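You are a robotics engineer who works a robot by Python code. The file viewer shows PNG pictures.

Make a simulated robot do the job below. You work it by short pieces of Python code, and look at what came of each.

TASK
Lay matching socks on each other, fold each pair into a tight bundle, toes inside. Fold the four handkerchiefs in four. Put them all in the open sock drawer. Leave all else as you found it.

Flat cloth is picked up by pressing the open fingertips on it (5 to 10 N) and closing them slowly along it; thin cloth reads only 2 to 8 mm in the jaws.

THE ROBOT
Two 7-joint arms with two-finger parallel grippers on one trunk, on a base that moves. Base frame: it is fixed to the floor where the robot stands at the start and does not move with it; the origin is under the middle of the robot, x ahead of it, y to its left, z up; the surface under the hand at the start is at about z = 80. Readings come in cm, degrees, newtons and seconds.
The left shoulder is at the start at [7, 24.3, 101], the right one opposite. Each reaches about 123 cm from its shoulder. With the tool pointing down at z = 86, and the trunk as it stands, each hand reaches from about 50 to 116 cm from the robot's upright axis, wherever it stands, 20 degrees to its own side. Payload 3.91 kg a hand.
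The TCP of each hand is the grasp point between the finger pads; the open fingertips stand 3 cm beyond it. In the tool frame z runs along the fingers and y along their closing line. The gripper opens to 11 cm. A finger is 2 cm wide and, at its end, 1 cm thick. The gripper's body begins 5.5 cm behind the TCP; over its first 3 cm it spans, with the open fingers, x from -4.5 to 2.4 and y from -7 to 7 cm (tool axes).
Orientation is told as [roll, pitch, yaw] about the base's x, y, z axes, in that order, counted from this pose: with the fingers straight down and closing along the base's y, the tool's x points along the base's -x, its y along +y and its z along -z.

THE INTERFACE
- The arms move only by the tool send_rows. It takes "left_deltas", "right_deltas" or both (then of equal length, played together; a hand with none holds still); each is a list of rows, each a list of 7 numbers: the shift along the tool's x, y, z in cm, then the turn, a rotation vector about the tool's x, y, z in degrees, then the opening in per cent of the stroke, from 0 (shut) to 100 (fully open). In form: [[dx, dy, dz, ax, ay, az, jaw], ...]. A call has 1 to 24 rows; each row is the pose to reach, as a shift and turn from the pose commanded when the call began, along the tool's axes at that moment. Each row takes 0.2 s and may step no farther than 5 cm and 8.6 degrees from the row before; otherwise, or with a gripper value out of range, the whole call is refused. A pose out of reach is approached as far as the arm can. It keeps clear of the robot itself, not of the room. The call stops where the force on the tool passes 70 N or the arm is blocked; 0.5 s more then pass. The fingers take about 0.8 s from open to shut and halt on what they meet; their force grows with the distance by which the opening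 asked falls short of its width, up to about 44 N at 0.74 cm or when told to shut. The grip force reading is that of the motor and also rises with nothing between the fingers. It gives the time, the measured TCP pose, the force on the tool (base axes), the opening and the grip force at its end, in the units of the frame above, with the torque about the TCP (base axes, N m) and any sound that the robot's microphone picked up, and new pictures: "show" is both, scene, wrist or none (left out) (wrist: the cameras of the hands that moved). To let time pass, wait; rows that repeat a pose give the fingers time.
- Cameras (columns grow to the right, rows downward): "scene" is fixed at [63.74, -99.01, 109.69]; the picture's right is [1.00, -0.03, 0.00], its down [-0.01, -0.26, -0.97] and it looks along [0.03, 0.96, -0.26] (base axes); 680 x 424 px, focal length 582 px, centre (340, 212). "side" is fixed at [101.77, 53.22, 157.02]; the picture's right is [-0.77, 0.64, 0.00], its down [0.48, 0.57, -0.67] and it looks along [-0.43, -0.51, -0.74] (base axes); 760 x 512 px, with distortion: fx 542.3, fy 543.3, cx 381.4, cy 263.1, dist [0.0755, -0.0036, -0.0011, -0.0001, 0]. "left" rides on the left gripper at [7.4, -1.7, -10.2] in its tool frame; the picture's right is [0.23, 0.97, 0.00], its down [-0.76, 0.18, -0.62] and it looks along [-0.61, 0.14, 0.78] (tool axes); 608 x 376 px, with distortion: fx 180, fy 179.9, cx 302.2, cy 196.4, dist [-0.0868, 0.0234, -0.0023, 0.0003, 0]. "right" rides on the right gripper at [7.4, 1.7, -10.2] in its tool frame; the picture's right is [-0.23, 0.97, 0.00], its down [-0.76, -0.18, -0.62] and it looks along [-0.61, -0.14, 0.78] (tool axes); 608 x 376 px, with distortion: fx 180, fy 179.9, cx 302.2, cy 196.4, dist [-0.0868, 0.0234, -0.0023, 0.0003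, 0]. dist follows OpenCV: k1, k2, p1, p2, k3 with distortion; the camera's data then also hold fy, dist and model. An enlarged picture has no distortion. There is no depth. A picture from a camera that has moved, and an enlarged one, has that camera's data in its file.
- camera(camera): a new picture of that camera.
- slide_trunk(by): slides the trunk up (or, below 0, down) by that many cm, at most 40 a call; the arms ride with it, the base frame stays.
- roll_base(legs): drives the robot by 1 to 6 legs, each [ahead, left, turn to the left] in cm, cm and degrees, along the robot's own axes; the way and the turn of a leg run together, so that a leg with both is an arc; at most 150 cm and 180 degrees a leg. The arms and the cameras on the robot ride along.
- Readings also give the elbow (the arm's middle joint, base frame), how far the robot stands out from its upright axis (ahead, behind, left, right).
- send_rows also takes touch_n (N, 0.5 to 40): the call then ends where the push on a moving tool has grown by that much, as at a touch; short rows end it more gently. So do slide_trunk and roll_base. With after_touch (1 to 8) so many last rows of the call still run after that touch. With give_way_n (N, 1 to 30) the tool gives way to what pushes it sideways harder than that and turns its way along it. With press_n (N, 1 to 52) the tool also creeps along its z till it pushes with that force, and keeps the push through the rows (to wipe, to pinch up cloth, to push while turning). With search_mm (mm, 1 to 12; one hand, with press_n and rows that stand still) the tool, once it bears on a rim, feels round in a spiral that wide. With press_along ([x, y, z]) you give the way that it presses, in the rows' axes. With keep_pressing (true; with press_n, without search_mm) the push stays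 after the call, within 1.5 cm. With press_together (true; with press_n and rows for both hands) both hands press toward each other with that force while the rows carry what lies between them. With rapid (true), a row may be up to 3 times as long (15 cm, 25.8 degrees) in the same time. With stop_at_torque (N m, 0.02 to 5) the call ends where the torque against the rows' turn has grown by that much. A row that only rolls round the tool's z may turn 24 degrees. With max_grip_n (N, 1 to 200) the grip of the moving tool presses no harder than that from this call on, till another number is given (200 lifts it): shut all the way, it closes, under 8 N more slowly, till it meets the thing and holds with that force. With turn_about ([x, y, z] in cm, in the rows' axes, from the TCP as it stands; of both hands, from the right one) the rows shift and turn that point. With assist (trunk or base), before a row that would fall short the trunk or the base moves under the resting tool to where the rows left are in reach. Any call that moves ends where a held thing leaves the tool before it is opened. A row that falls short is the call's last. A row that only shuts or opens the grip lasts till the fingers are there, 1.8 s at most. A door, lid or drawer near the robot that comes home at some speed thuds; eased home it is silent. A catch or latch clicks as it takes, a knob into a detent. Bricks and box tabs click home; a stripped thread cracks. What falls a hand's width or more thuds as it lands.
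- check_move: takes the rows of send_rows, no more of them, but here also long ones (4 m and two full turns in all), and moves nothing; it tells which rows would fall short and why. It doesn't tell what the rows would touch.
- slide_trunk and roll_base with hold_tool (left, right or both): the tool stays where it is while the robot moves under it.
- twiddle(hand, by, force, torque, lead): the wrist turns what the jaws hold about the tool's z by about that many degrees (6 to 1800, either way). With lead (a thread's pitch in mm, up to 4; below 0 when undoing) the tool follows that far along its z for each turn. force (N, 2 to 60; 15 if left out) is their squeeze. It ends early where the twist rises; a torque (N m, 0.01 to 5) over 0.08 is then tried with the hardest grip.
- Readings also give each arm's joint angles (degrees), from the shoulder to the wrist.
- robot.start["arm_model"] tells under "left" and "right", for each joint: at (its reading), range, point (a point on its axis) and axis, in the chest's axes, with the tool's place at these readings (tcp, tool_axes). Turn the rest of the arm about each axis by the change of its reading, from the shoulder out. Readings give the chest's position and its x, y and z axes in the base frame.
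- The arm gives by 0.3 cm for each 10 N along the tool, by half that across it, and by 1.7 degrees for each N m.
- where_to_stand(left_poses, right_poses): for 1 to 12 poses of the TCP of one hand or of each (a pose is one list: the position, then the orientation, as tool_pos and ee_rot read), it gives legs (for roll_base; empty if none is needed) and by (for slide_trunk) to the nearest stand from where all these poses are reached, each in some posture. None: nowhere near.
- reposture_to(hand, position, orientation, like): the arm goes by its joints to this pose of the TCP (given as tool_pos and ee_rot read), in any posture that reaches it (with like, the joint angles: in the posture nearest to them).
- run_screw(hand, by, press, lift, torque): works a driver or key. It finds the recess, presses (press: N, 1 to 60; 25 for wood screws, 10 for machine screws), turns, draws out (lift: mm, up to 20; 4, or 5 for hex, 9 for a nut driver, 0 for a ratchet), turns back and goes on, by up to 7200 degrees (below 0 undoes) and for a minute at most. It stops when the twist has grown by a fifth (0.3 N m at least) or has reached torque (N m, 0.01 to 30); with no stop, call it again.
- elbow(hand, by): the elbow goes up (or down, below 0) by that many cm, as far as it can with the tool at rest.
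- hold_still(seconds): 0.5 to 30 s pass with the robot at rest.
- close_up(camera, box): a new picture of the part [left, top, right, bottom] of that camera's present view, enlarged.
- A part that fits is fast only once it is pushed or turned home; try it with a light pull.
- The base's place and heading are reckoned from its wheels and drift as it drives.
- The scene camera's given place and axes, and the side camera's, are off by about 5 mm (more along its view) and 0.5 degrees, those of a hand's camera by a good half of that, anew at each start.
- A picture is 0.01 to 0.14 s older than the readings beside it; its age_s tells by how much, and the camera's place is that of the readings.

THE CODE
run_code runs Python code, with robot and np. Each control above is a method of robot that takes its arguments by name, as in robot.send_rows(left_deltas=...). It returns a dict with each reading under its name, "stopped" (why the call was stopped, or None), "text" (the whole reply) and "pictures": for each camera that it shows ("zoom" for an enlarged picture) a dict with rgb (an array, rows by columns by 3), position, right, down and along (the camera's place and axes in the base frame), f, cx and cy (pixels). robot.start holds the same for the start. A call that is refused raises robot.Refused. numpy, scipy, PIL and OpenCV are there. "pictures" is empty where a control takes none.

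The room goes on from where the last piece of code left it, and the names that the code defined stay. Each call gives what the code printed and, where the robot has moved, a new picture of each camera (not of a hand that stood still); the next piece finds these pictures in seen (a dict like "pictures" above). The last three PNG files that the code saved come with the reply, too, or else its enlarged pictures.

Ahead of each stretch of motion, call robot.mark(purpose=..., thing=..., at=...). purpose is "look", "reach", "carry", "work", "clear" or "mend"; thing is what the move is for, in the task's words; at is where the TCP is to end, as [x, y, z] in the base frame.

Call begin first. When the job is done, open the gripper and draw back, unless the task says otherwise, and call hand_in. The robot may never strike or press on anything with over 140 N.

Request:
begin()

```text
The code runs in /workdir/runs/start0.
t: 0.0
left_tool_pos: [65.86, 23.49, 94.68]
left_ee_rot: [0.3, 0.2, -0.1]
left_force: [0.0, 0.0, 0.0]
left_ft_torque: [0.0, 0.0, 0.0]
left_width: 11.0
left_grip_force: 0.1
left_joint angles: [100.1, 55.1, -86.6, 118.8, 100.3, -97.5, 64.4]
left_elbow: [40.4, 66.5, 107.2]
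right_tool_pos: [68.58, -36.05, 103.32]
right_ee_rot: [0.0, 0.1, 0.0]
right_force: [0.0, 0.0, 0.0]
right_ft_torque: [0.0, 0.0, 0.0]
right_width: 11.0
right_grip_force: 0.1
right_joint angles: [119.6, 62.1, -102.1, 110.5, -72.5, 98.3, -131.8]
right_elbow: [32.2, -70.3, 114.4]
trunk travel left (down, up): [-45.5, 48.5]
robot x, y, heading: [-0.0, 0.01, -0.2]
stands out: [75.0, 27.0, 75.0, 79.0]
chest position: [0.85, -0.06, 100.94]
chest axes: [[1.0, 0.0, -0.0085], [0.0, 1.0, 0.0006], [0.0085, -0.0006, 1.0]]
at 0 s; pictures: scene, right, left, side
```

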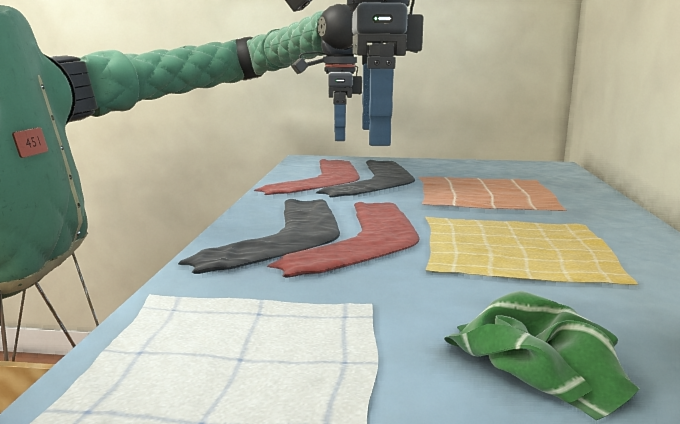

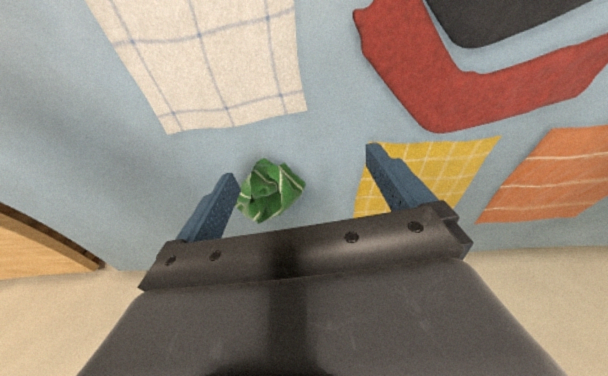

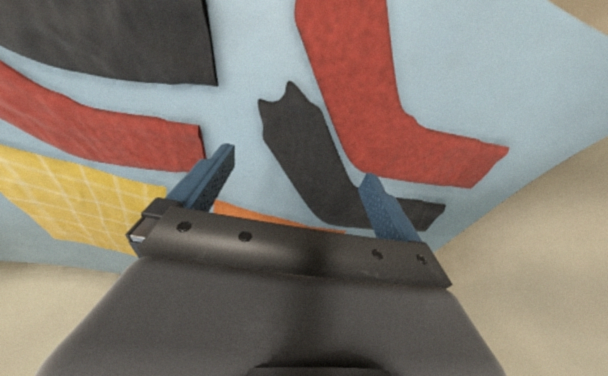

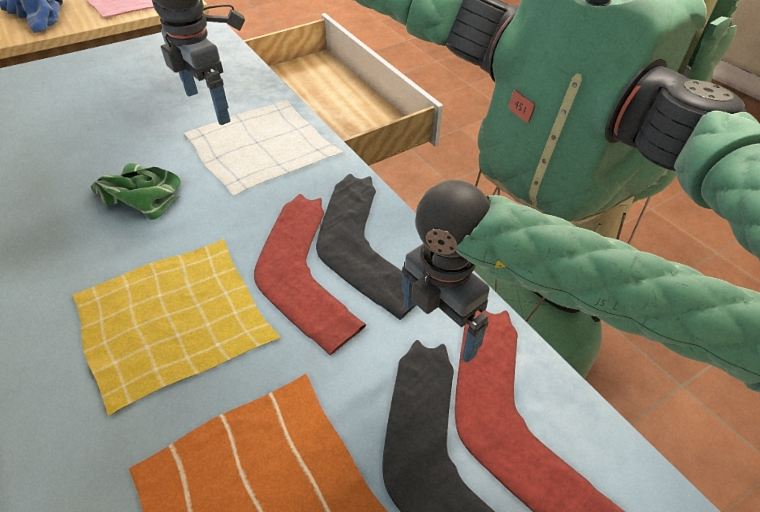

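```python
import numpy as np, cv2, os
from PIL import Image
print(robot.start.keys())
for k,v in robot.start['pictures'].items():
    print(k,{a:(b if a!='rgb' else b.shape) for a,b in v.items()})
print(robot.start['arm_model'])
print([m for m in dir(robot) if not m.startswith('_')])
P0=robot.start['pictures']
for k in ['scene','side']:
    im=Image.fromarray(P0[k]['rgb']); im=im.resize((im.width*2,im.height*2),Image.LANCZOS); im.save(f'{k}0.png')
print(os.getcwd(),os.listdir('.'))
```

```text
dict_keys(['stopped', 'text', 't', 'left_tool_pos', 'left_ee_rot', 'left_force', 'left_ft_torque', 'left_width', 'left_grip_force', 'left_joint angles', 'left_elbow', 'right_tool_pos', 'right_ee_rot', 'right_force', 'right_ft_torque', 'right_width', 'right_grip_force', 'right_joint angles', 'right_elbow', 'trunk travel left (down, up)', 'robot x, y, heading', 'stands out', 'chest position', 'chest axes', 'pictures', 'arm_model'])
scene {'position': array([ 63.74, -99.01, 109.69]), 'right': array([ 0.9997, -0.026 ,  0.    ]), 'down': array([-0.0068, -0.2614, -0.9652]), 'along': array([ 0.0251,  0.9649, -0.2615]), 'f': 582.5, 'cx': 340.0, 'cy': 212.0, 'age_s': 0.068, 'rgb': (424, 680, 3)}
right {'position': array([ 61.31, -34.28, 113.57]), 'right': array([2.281e-01, 9.736e-01, 6.000e-04]), 'down': array([ 0.7622, -0.179 ,  0.6221]), 'along': array([ 0.6058, -0.1415, -0.7829]), 'f': 180.0, 'cx': 302.2, 'cy': 196.4, 'fy': 179.9, 'dist': array([-0.0868,  0.0234, -0.0023,  0.0003,  0.    ]), 'model': 'radial', 'age_s': 0.029, 'rgb': (376, 608, 3)}
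left {'position': array([ 58.6 ,  21.67, 104.8 ]), 'right': array([-0.2256,  0.9742,  0.007 ]), 'down': array([0.7637, 0.1723, 0.6222]), 'along': array([ 0.6049,  0.1456, -0.7829]), 'f': 180.0, 'cx': 302.2, 'cy': 196.4, 'fy': 179.9, 'dist': array([-0.0868,  0.0234, -0.0023,  0.0003,  0.    ]), 'model': 'radial', 'age_s': 0.045, 'rgb': (376, 608, 3)}
side {'position': array([101.77,  53.22, 157.02]), 'right': array([-0.7661,  0.6427,  0.    ]), 'down': array([ 0.4779,  0.5696, -0.6687]), 'along': array([-0.4298, -0.5123, -0.7435]), 'f': 542.3, 'cx': 381.4, 'cy': 263.1, 'fy': 543.3, 'dist': array([ 0.0755, -0.0036, -0.0011, -0.0001,  0.    ]), 'model': 'radial', 'age_s': 0.051, 'rgb': (512, 760, 3)}
{'left': {'at': [100.08, 55.11, -86.6, 118.78, 100.32, -97.53, 64.42], 'range': [[-66.0, 170.0], [-23.0, 147.0], [-147.0, 147.0], [2.0, 144.0], [-164.0, 164.0], [-115.0, 115.0], [-172.0, 172.0]], 'point': [[6.15, 15.65, 0.12], [6.15, 24.31, 0.11], [15.27, 37.62, 1.8], [39.5, 66.56, 6.53], [49.54, 53.9, 9.36], [63.98, 23.51, 13.87], [64.06, 23.54, 8.37]], 'axis': [[0.0, -1.0, 0.0006], [-0.1833, 0.0006, 0.9831], [-0.5623, -0.8203, -0.1043], [0.2308, -0.0345, -0.9724], [-0.4253, 0.8952, -0.1328], [-0.9023, -0.4309, -0.0146], [-0.014, -0.0047, 0.9999]], 'slides': [False, False, False, False, False, False, False], 'tcp': [64.25, 23.6, -5.13], 'tool_axes': [[-0.9999, 0.001, -0.0139], [0.0009, 1.0, 0.0047], [0.014, 0.0047, -0.9999]]}, 'right': {'at': [119.62, 62.09, -102.08, 110.47, -72.51, 98.29, -131.78], 'range': [[-66.0, 170.0], [-23.0, 147.0], [-147.0, 147.0], [2.0, 144.0], [-164.0, 164.0], [-115.0, 115.0], [-172.0, 172.0]], 'point': [[6.15, -15.53, 0.14], [6.15, -24.19, 0.14], [12.71, -38.52, 3.96], [31.21, -70.27, 13.8], [44.22, -60.96, 17.41], [66.53, -35.91, 22.63], [66.61, -35.92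, 17.13]], 'axis': [[0.0, -1.0, 0.0006], [0.5016, -0.0005, -0.8651], [0.4049, -0.8835, 0.2353], [-0.3305, 0.0985, 0.9386], [0.6571, 0.7379, 0.1539], [-0.7455, 0.6664, -0.0123], [0.0158, -0.0008, -0.9999]], 'slides': [False, False, False, False, False, False, False], 'tcp': [66.83, -35.93, 3.64], 'tool_axes': [[-0.9999, 0.0002, -0.0158], [0.0002, 1.0, -0.0008], [0.0158, -0.0008, -0.9999]]}}
['Refused', 'start']
/workdir/runs/start0 ['now.json', '.link', '.new', '.mark', 'side0.png', '.shown', 'scene0.png', 'printed.txt', 'pics']
at 0 s; pictures: scene0.png, side0.png
```

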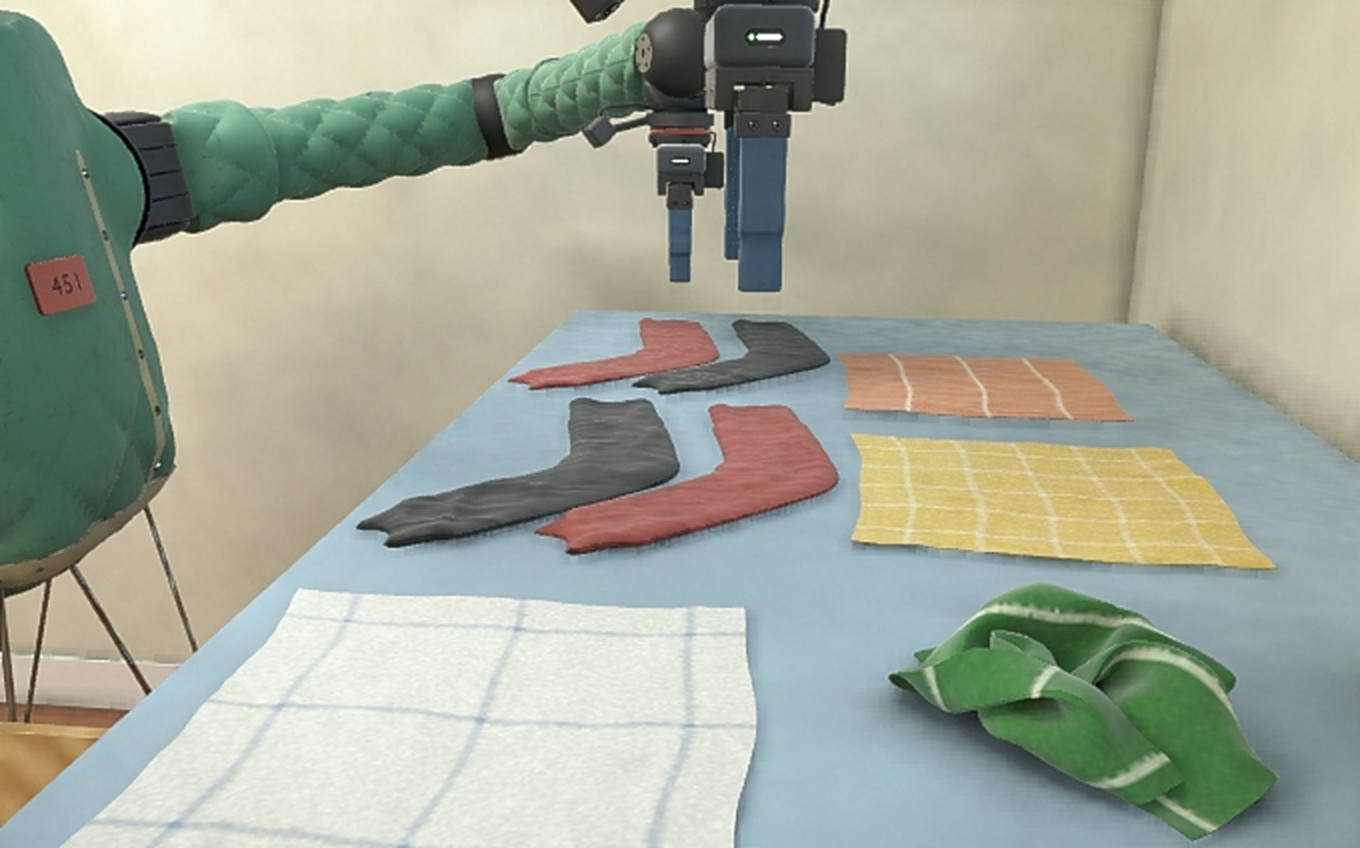

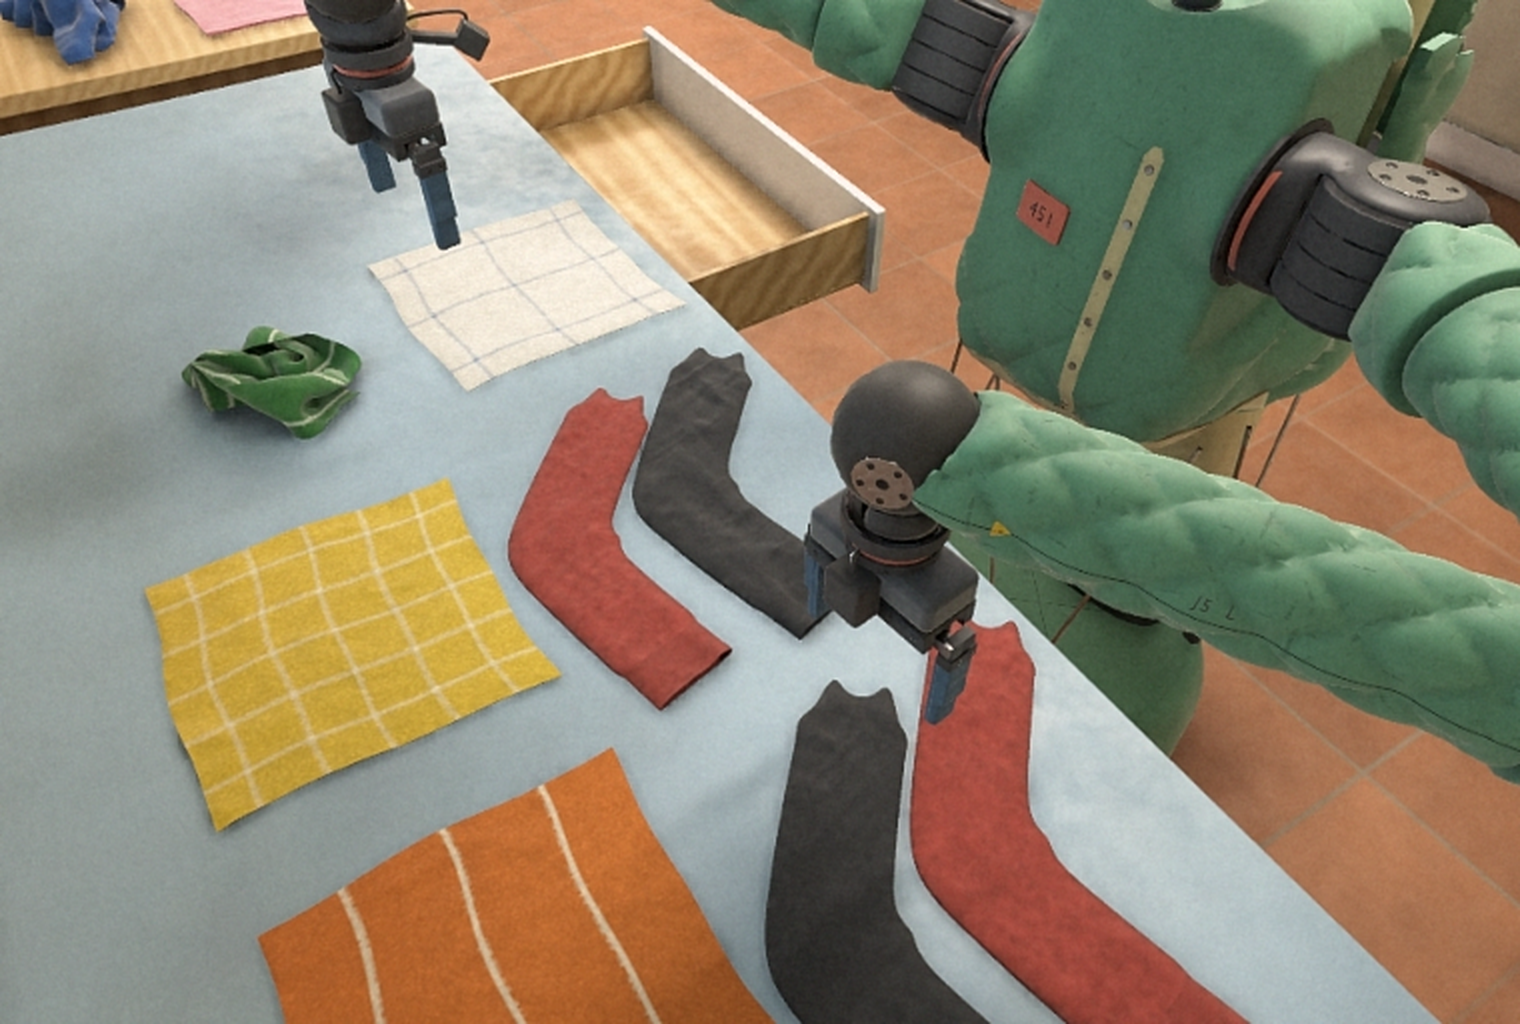

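```python
lib = r'''
import numpy as np, cv2
from PIL import Image, ImageDraw
from scipy.spatial.transform import Rotation as Rot
def proj(c,P):
    P=np.asarray(P,float); d=P-np.asarray(c['position'])
    X=d@np.asarray(c['right']);Y=d@np.asarray(c['down']);Z=d@np.asarray(c['along'])
    Zs=np.where(Z>1e-3,Z,1e-3)
    x=X/Zs;y=Y/Zs
    r2=x*x+y*y
    if c.get('dist') is not None:
        k1,k2,p1,p2,k3=c['dist']
        f=1+k1*r2+k2*r2*r2+k3*r2**3
        xd=x*f+2*p1*x*y+p2*(r2+2*x*x); yd=y*f+p1*(r2+2*y*y)+2*p2*x*y
        x,y=xd,yd
    u=c['f']*x+c['cx']; v=c.get('fy',c['f'])*y+c['cy']
    bad=(Z<=1e-3)|(r2>9)
    u=np.where(bad,-1e4,u); v=np.where(bad,-1e4,v)
    return np.stack([u,v],-1)
def ray(c,u,v):
    x=(u-c['cx'])/c['f']; y=(v-c['cy'])/c.get('fy',c['f'])
    if c.get('dist') is not None:
        k1,k2,p1,p2,k3=c['dist']; x0,y0=x,y
        for i in range(60):
            r2=x*x+y*y; f=1+k1*r2+k2*r2*r2+k3*r2**3
            x=(x0-(2*p1*x*y+p2*(r2+2*x*x)))/f; y=(y0-(p1*(r2+2*y*y)+2*p2*x*y))/f
    d=np.asarray(c['right'])*x+np.asarray(c['down'])*y+np.asarray(c['along'])
    return d/np.linalg.norm(d)
def bp(c,u,v,z=80.):
    d=ray(c,u,v); p=np.asarray(c['position']); return p+d*(z-p[2])/d[2]
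def tri(obs):
    A=np.zeros((3,3));b=np.zeros(3)
    for c,u,v in obs:
        d=ray(c,u,v);M=np.eye(3)-np.outer(d,d);A+=M;b+=M@np.asarray(c['position'])
    p=np.linalg.solve(A,b)
    return p,[np.round(proj(c,p)-[u,v],1) for c,u,v in obs]
def ortho(c,xr,yr,z=80.,s=8,grid=5,name=None,marks=()):
    # picture: up = +x, left = +y
    W=int((yr[1]-yr[0])*s);H=int((xr[1]-xr[0])*s)
    yy=yr[1]-(np.arange(W)+.5)/s; xx=xr[1]-(np.arange(H)+.5)/s
    X,Y=np.meshgrid(xx,yy,indexing='ij')
    uv=proj(c,np.stack([X,Y,np.full_like(X,z)],-1)).astype(np.float32)
    o=cv2.remap(c['rgb'],uv[...,0]-0.5*HALF,uv[...,1]-0.5*HALF,cv2.INTER_CUBIC)
    raw=o.copy()
    if grid:
        g=o.copy()
        for x in np.arange(np.ceil(xr[0]/grid)*grid,xr[1],grid):
            r=int((xr[1]-x)*s); cv2.line(g,(0,r),(W,r),(255,255,255),1)
        for y in np.arange(np.ceil(yr[0]/grid)*grid,yr[1],grid):
            r=int((yr[1]-y)*s); cv2.line(g,(r,0),(r,H),(255,255,255),1)
        o=cv2.addWeighted(o,.7,g,.3,0)
        st=grid if grid*s>=40 else grid*2
        for x in np.arange(np.ceil(xr[0]/st)*st,xr[1],st):
            r=int((xr[1]-x)*s); cv2.putText(o,'%g'%x,(2,r+4),0,.42,(255,0,255),1,cv2.LINE_AA)
        for y in np.arange(np.ceil(yr[0]/st)*st,yr[1],st):
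            r=int((yr[1]-y)*s); cv2.putText(o,'%g'%y,(r-10,12),0,.42,(255,0,255),1,cv2.LINE_AA)
    for m in marks:
        cv2.drawMarker(o,(int((yr[1]-m[1])*s),int((xr[1]-m[0])*s)),(0,255,255),cv2.MARKER_CROSS,12,1)
    if name: Image.fromarray(o).save(name)
    return o if grid else raw
HALF=0
'''
open('lib.py','w').write(lib); exec(lib)
ortho(P0['side'],(10,125),(-90,75),z=80,s=8,name='o_side.png')
ortho(P0['scene'],(10,125),(-90,75),z=80,s=8,name='o_scene.png')
a=ortho(P0['left'],(35,125),(-90,75),z=80,s=6)
b=ortho(P0['right'],(35,125),(-90,75),z=80,s=6)
Image.fromarray(np.vstack([a,b])).save('o_w.png')
```

```text
at 0 s; pictures: o_side.png, o_scene.png, o_w.png
```

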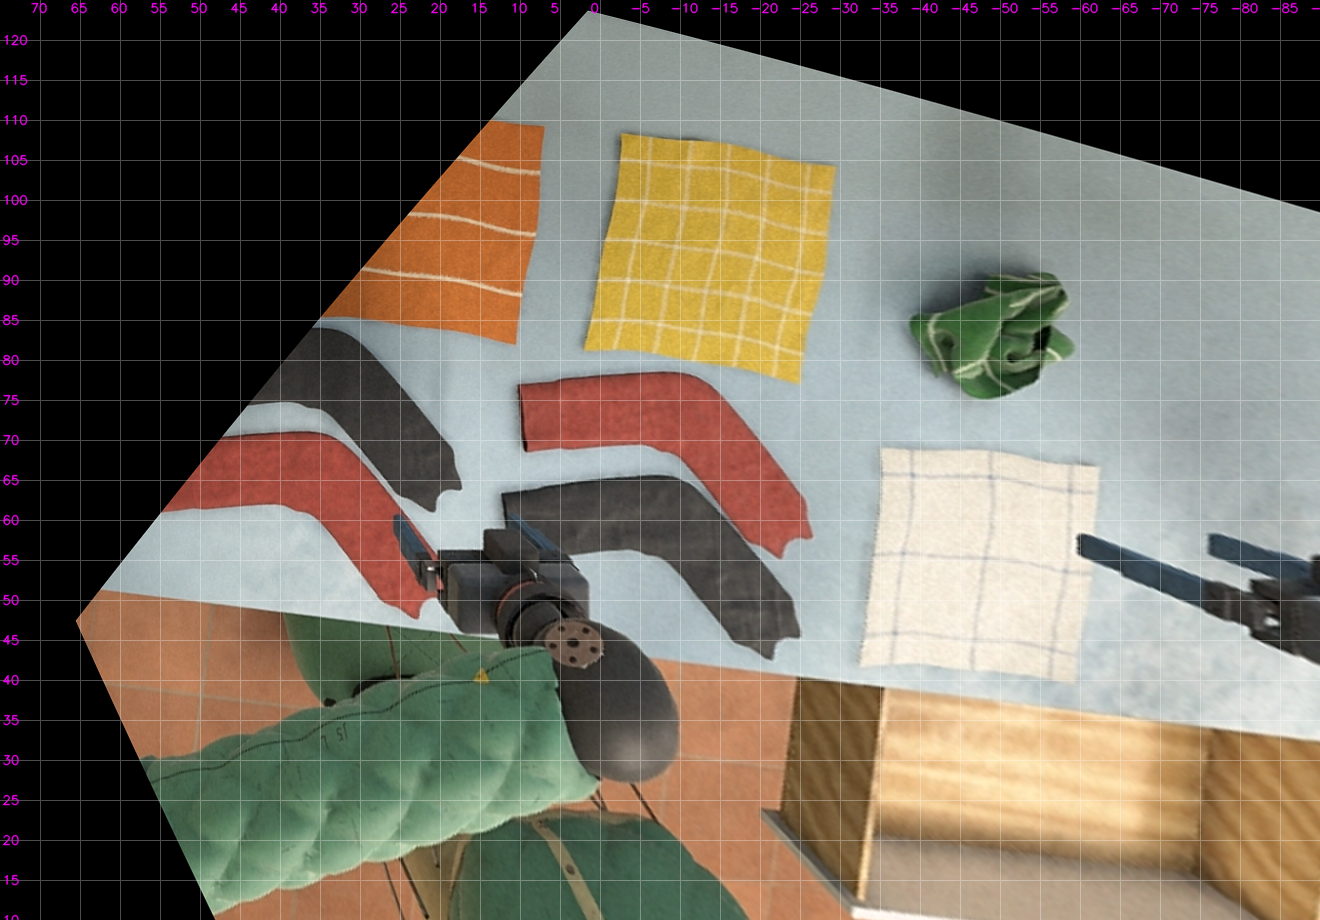

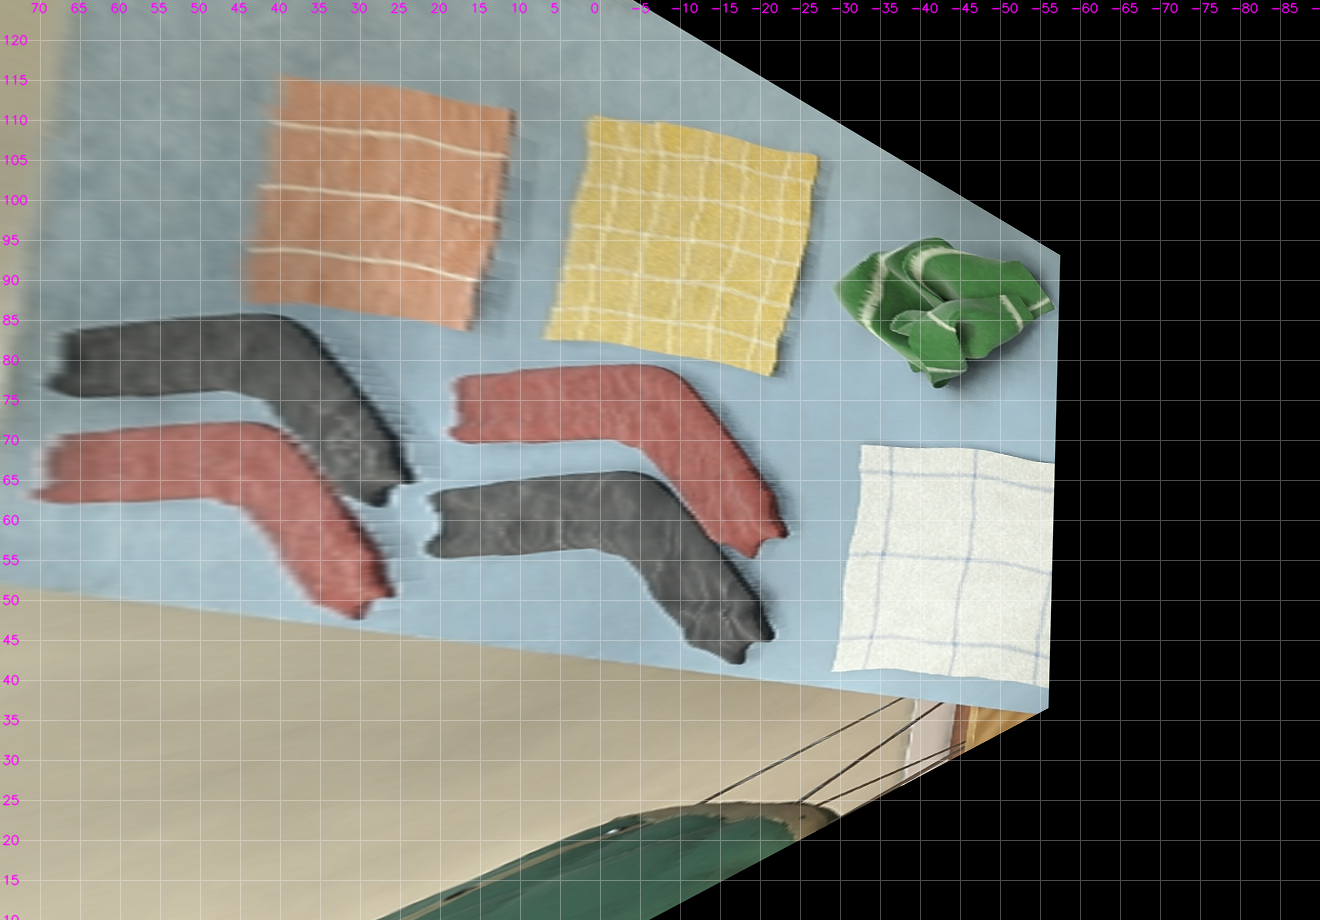

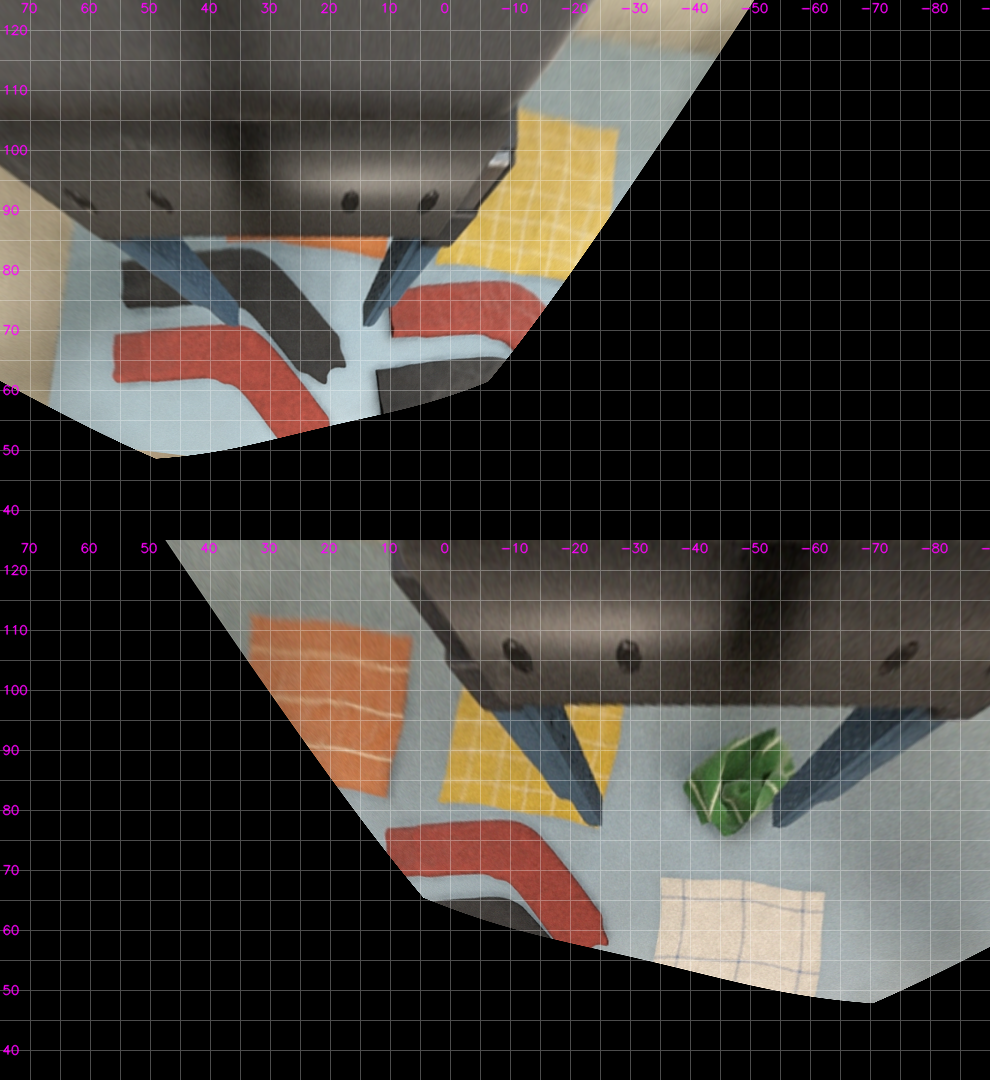

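```python
z1=robot.close_up(camera='side',box=[70,140,210,235])
z2=robot.close_up(camera='scene',box=[430,280,660,424])
z3=robot.close_up(camera='side',box=[200,0,470,180])
print({a:(b if a!='rgb' else b.shape) for a,b in z1['pictures']['zoom'].items()}, z1['text'])
```

```text
{'position': array([101.77,  53.22, 157.02]), 'right': array([-0.7661,  0.6427,  0.    ]), 'down': array([ 0.4779,  0.5696, -0.6687]), 'along': array([-0.4298, -0.5123, -0.7435]), 'f': 2942.5, 'cx': 1664.6, 'cy': 658.5, 'age_s': 0.051, 'rgb': (511, 760, 3)} 5.43 times; it has an f, cx and cy of its own
at 0 s; pictures: 002_zoom.png, 003_zoom.png, 004_zoom.png
```

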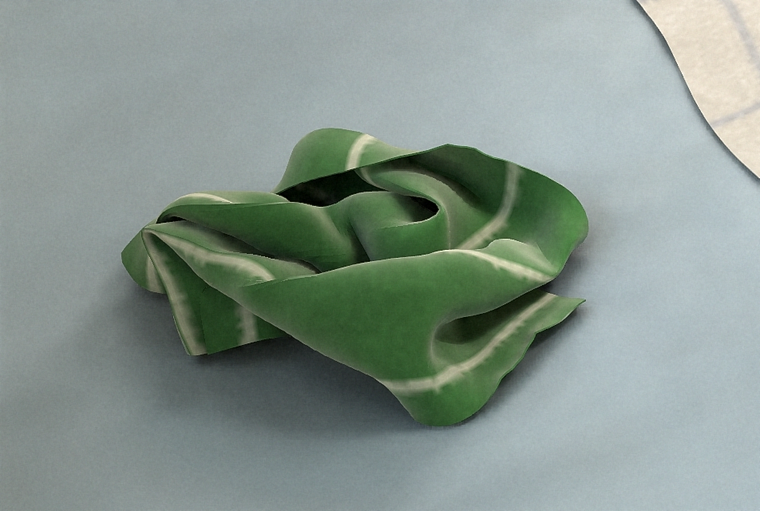

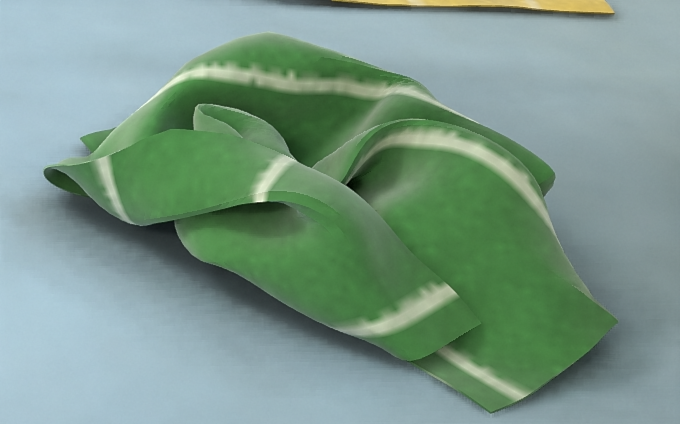

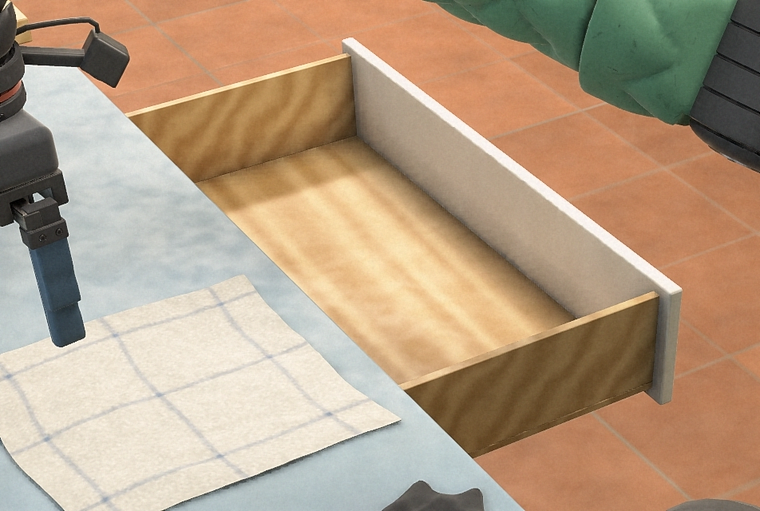

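```python
Z_green_side=z1['pictures']['zoom'];Z_green_scene=z2['pictures']['zoom'];Z_drawer=z3['pictures']['zoom']
z4=robot.close_up(camera='side',box=[230,160,450,370])
z5=robot.close_up(camera='side',box=[0,0,230,90])
z6=robot.close_up(camera='scene',box=[160,140,440,290])
```

```text
at 0 s; pictures: 005_zoom.png, 006_zoom.png, 007_zoom.png
```

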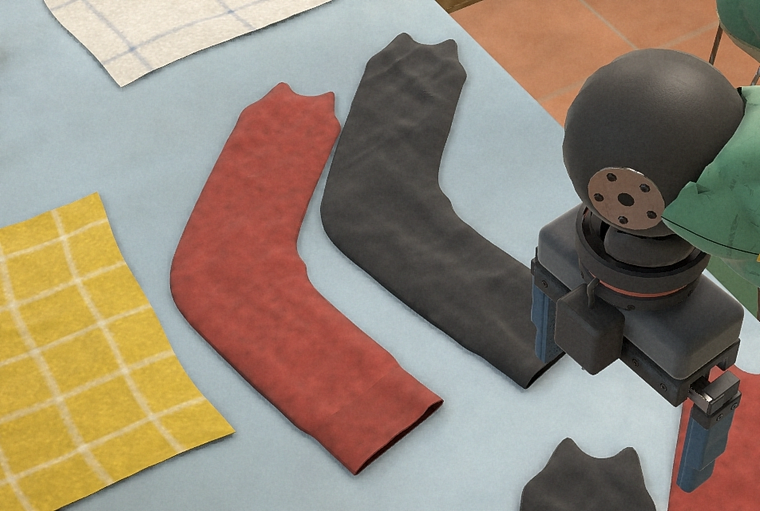

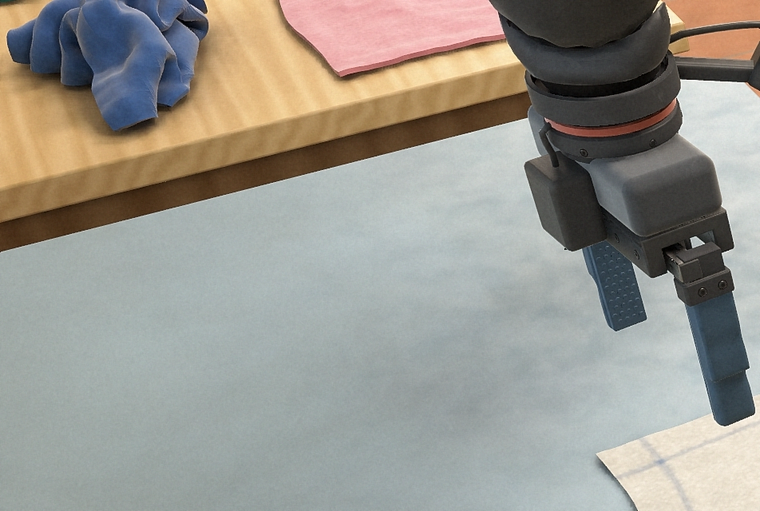

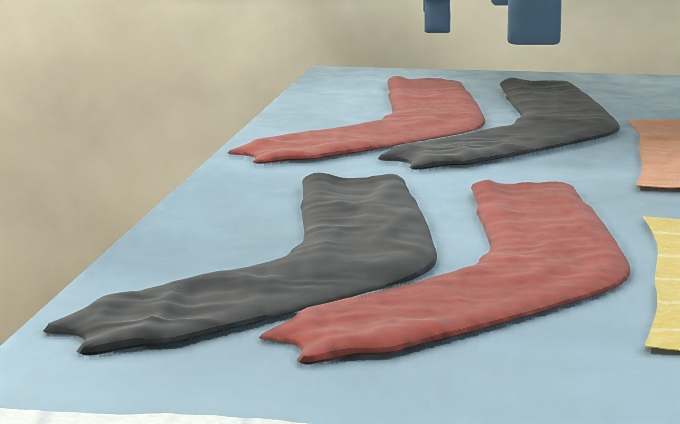

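```python
lib2 = r'''
R0=np.diag([-1.,1.,-1.])
def Rrpy(r): return Rot.from_euler('xyz',r,degrees=True).as_matrix()@R0
def rpy(R): return Rot.from_matrix(R@R0).as_euler('xyz',degrees=True)
def Ryaw(yaw,pitch=0.,roll=0.):
    return Rrpy([roll,pitch,yaw])
class St: pass
def upd(r):
    S.last=r
    for h in ('left','right'):
        if h+'_tool_pos' in r:
            S.p[h]=np.array(r[h+'_tool_pos'],float); S.R[h]=Rrpy(r[h+'_ee_rot'])
        if h+'_width' in r: S.w[h]=r[h+'_width']
        if h+'_force' in r: S.f[h]=np.array(r[h+'_force'],float)
        if h+'_joint angles' in r: S.q[h]=r[h+'_joint angles']
    return r
def brief(r,hands=('left','right')):
    s='t=%.1f stop=%s'%(r['t'],r['stopped'])
    for h in hands:
        s+='\n  %s p=%s rot=%s F=%s w=%s g=%s'%(h[0].upper(),r.get(h+'_tool_pos'),r.get(h+'_ee_rot'),r.get(h+'_force'),r.get(h+'_width'),r.get(h+'_grip_force'))
    known=('t:','left_','right_','trunk travel','robot x','stands out','chest ')
    ex=[l for l in r['text'].split('\n') if l.strip() and not l.startswith(known)]
    if ex: s+='\n  '+' | '.join(ex)
    print(s)
def torows(p0,Rr0,poses):
    out=[]
    for p,R,j in poses:
        d=Rr0.T@(np.asarray(p)-p0); a=Rot.from_matrix(Rr0.T@R).as_rotvec(degrees=True)
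        out.append([round(float(v),3) for v in (*d,*a,min(100,max(0,j/11*100)))])
    return out
def slerp(Ra,Rb,t): return Ra@Rot.from_rotvec(Rot.from_matrix(Ra.T@Rb).as_rotvec()*t).as_matrix()
def ang(Ra,Rb): return np.degrees(Rot.from_matrix(Ra.T@Rb).magnitude())
def dense(keys,N=40,smooth=True):
    # keys: list of (p,R,jaw); spline through them, uniform in key index
    from scipy.interpolate import PchipInterpolator as PC
    K=len(keys); t=np.arange(K); u=np.linspace(0,K-1,(K-1)*N+1)
    Pk=np.array([k[0] for k in keys],float)
    if smooth and K>2: P=PC(t,Pk)(u)
    else: P=np.stack([np.interp(u,t,Pk[:,i]) for i in range(3)],1)
    J=np.interp(u,t,[k[2] for k in keys])
    Rs=[]
    for x in u:
        i=min(int(x),K-2); Rs.append(slerp(keys[i][1],keys[i+1][1],x-i))
    return P,Rs,J
def plan(paths,step=4.0,astep=7.0,smooth=True,ease=True,jstep=3.0,nmin=1,start=None):
    # paths: {hand:[(p,R,jaw),...]} same number of keys
    D={}
    for h,k in paths.items():
        s0=(start[h] if start else (S.cp[h],S.cR[h],S.cj[h]))
        D[h]=dense([s0]+list(k),smooth=smooth)
    M=len(next(iter(D.values()))[0]); c=np.zeros(M-1)
    for h,(P,Rs,J) in D.items():
        dp=np.linalg.norm(np.diff(P,axis=0),axis=1)/step
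        da=np.array([ang(Rs[i],Rs[i+1]) for i in range(M-1)])/astep
        c=np.maximum(c,np.maximum(np.maximum(dp,da),np.abs(np.diff(J))/jstep))
    s=np.concatenate([[0],np.cumsum(c+1e-9)]); L=s[-1]
    if ease and L>2.2:
        n=int(np.ceil(L+1)); w=np.ones(n); w[0]=w[-1]=.5
    else:
        n=max(nmin,int(np.ceil(L-1e-6))); w=np.ones(n)
    ts=np.cumsum(w)/w.sum()*L
    idx=np.interp(ts,s,np.arange(M)); out={}
    for h,(P,Rs,J) in D.items():
        o=[]
        for x in idx:
            i=min(int(x),M-2); f=x-i
            o.append((P[i]*(1-f)+P[i+1]*f,slerp(Rs[i],Rs[i+1],f),J[i]*(1-f)+J[i+1]*f))
        out[h]=o
    return out
def resync(h,r=None):
    S.cp[h]=S.p[h].copy(); S.cR[h]=S.R[h].copy()
def play(seq,verbose=True,**kw):
    n=len(next(iter(seq.values()))); nch=int(np.ceil(n/24)); b=np.linspace(0,n,nch+1).astype(int)
    for a,e in zip(b[:-1],b[1:]):
        args={h+'_deltas':torows(S.cp[h],S.cR[h],seq[h][a:e]) for h in seq}
        r=upd(robot.send_rows(**args,**{'show':'none',**kw}))
        for h in seq:
            S.cp[h]=np.array(seq[h][e-1][0],float); S.cR[h]=seq[h][e-1][1]; S.cj[h]=seq[h][e-1][2]
            if r['stopped'] or 'press_n' in kw or np.linalg.norm(S.cp[h]-S.p[h])>0.6 or ang(S.cR[h],S.R[h])>2.5:
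                if not (r['stopped'] or 'press_n' in kw): print('  !! off',h,np.round(S.p[h]-S.cp[h],2),round(ang(S.cR[h],S.R[h]),1))
                resync(h)
                S.cp[h]=S.cp[h]-np.array([0,0,0.03*max(0,S.f[h][2]-1)])
        if r['stopped']: break
    if verbose: brief(r,tuple(seq))
    return r
def go(paths,step=4.0,astep=7.0,smooth=True,ease=True,jstep=3.0,**kw):
    return play(plan(paths,step,astep,smooth,ease,jstep),**kw)
def chk(paths):
    args={h+'_deltas':torows(S.cp[h],S.cR[h],k) for h,k in paths.items()}
    r=robot.check_move(**args); print(r['text']); return r
def V(*a): return np.array(a,float)
def cam(n):
    r=robot.camera(camera=n); return r['pictures'][n]
def zoom(n,box):
    return robot.close_up(camera=n,box=[int(round(b)) for b in box])['pictures']['zoom']
'''
open('lib2.py','w').write(lib2); exec(lib2)
S=St(); S.p={};S.R={};S.w={};S.f={};S.q={};S.cp={};S.cR={};S.cj={}
upd(robot.start)
for h in ('left','right'): resync(h); S.cj[h]=11.
a=ortho(P0['side'],(38,90),(-32,62),z=80.8,s=14,name='a.png')
b=ortho(P0['left'],(45,90),(-15,65),z=80.8,s=14,name='b.png')
b=ortho(P0['right'],(45,90),(-65,15),z=80.8,s=14,name='c.png')
```

```text
at 0 s; pictures: a.png, b.png, c.png
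```

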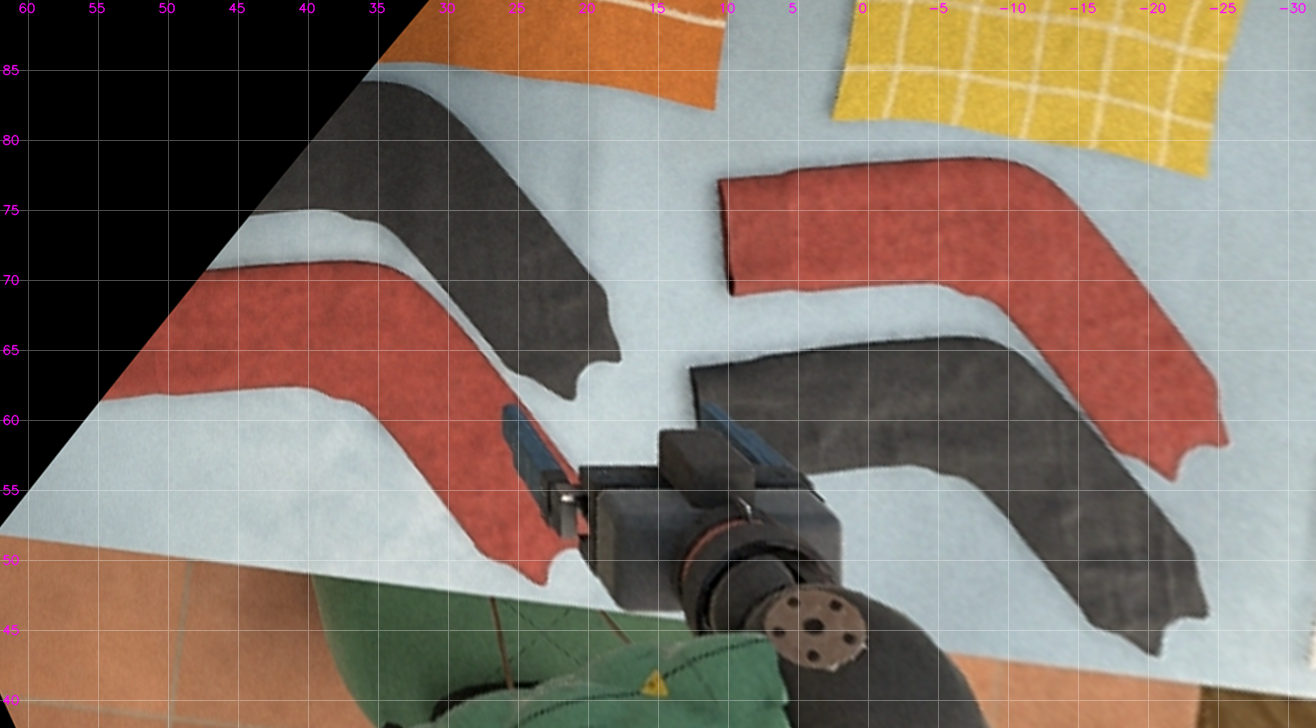

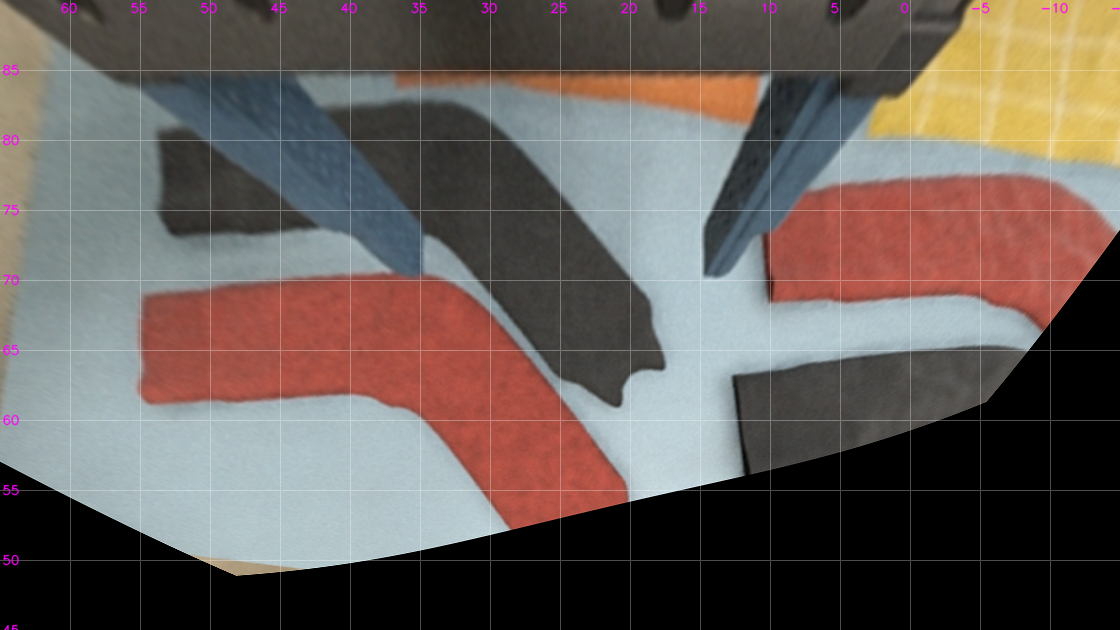

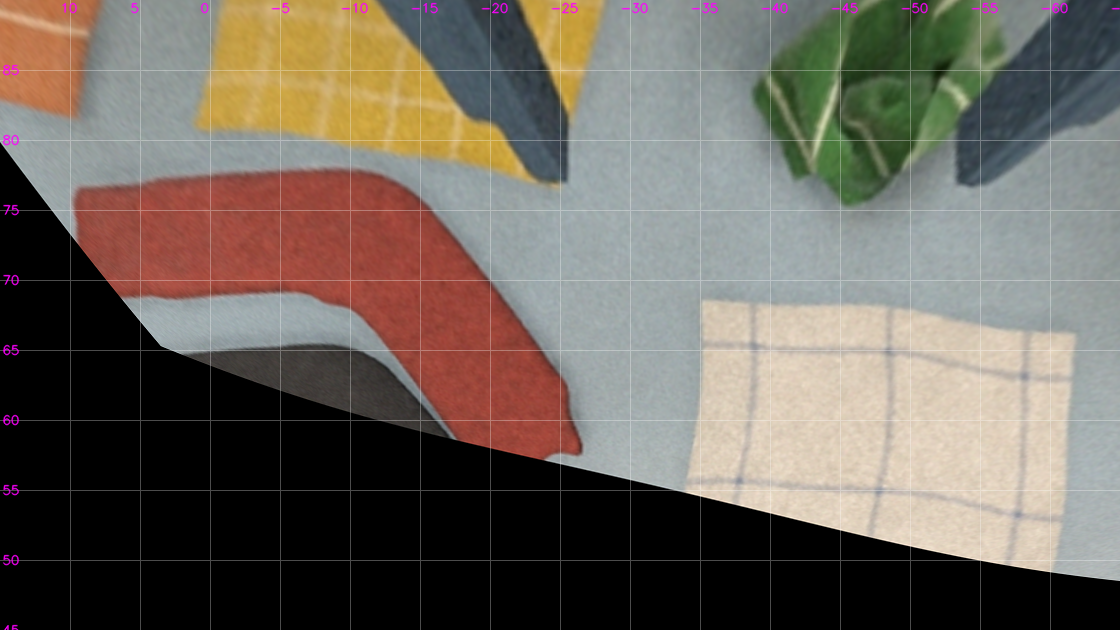

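```python
socks={'R1':(V(72.85,9.85),V(56.7,-24.3)),'B1':(V(59.35,11.85),V(44.2,-23.0)),'B2':(V(77.7,54.3),V(62.6,18.9)),'R2':(V(65.3,55.6),V(49.2,20.7))}
dleg=V(0.075,-1);dleg/=np.linalg.norm(dleg); dfoot=V(-0.775,-0.632)
def gp(n,a=5.0,b=6.5):
    c,t=socks[n]; return c+a*dleg, t-b*dfoot
for n in socks: print(n,np.round(gp(n),1))
RL=Ryaw(4);RR=Ryaw(-51)
ks={'left':[],'right':[]}
for n,z in (('B1',84),('B1',103),('B2',103),('B2',84),('R2',84),('R2',103),('R1',103),('R1',84)):
    a,b=gp(n); ks['left'].append((V(*a,z),RL,5)); ks['right'].append((V(*b,z),RR,5))
r=chk(ks)
```

```text
R1 [[ 73.2   4.9]
 [ 61.7 -20.2]]
B1 [[ 59.7   6.9]
 [ 49.2 -18.9]]
B2 [[78.1 49.3]
 [67.6 23. ]]
R2 [[65.7 50.6]
 [54.2 24.8]]
every row is in reach
at 0 s; pictures: scene, side
```

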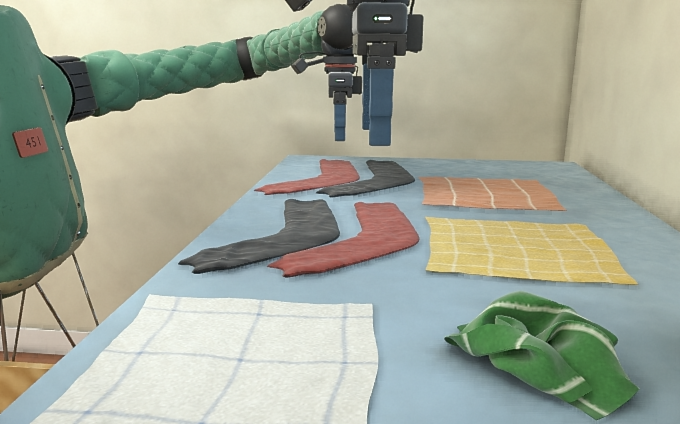

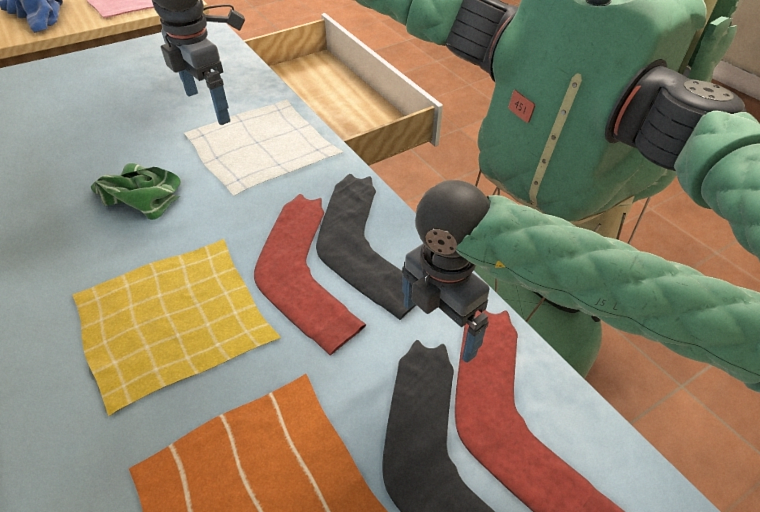

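```python
a,b=gp('B1')
robot.mark(purpose='reach',thing='black sock',at=[*np.round(a,1),83.5])
r=go({'left':[(V(a[0]+0.6,a[1]+1.5,90),Ryaw(3.5),5.5),(V(*a,85.5),RL,5)],
      'right':[(V(b[0]+1.5,b[1]-1.5,91),Ryaw(-46),5.5),(V(*b,85.5),RR,5)]})
print(S.q)
```

```text
t=3.8 stop=None
  L p=[59.64, 6.94, 85.66] rot=[0.0, 0.1, 4.1] F=[0.0, -0.1, 0.0] w=4.91 g=0.1
  R p=[49.09, -18.83, 85.61] rot=[0.0, 0.0, -51.0] F=[0.0, 0.4, -0.1] w=4.91 g=0.2
  left joints allow a turn about the tool's z of: [260.0, -80.0] | right joints allow a turn about the tool's z of: [220.0, -120.0]
{'left': [95.0, 40.3, -90.5, 125.0, 94.3, -90.0, 88.8], 'right': [113.9, 55.8, -110.1, 141.2, -82.1, 79.8, -46.7]}
at 4 s; pictures: scene, right, left, side
```

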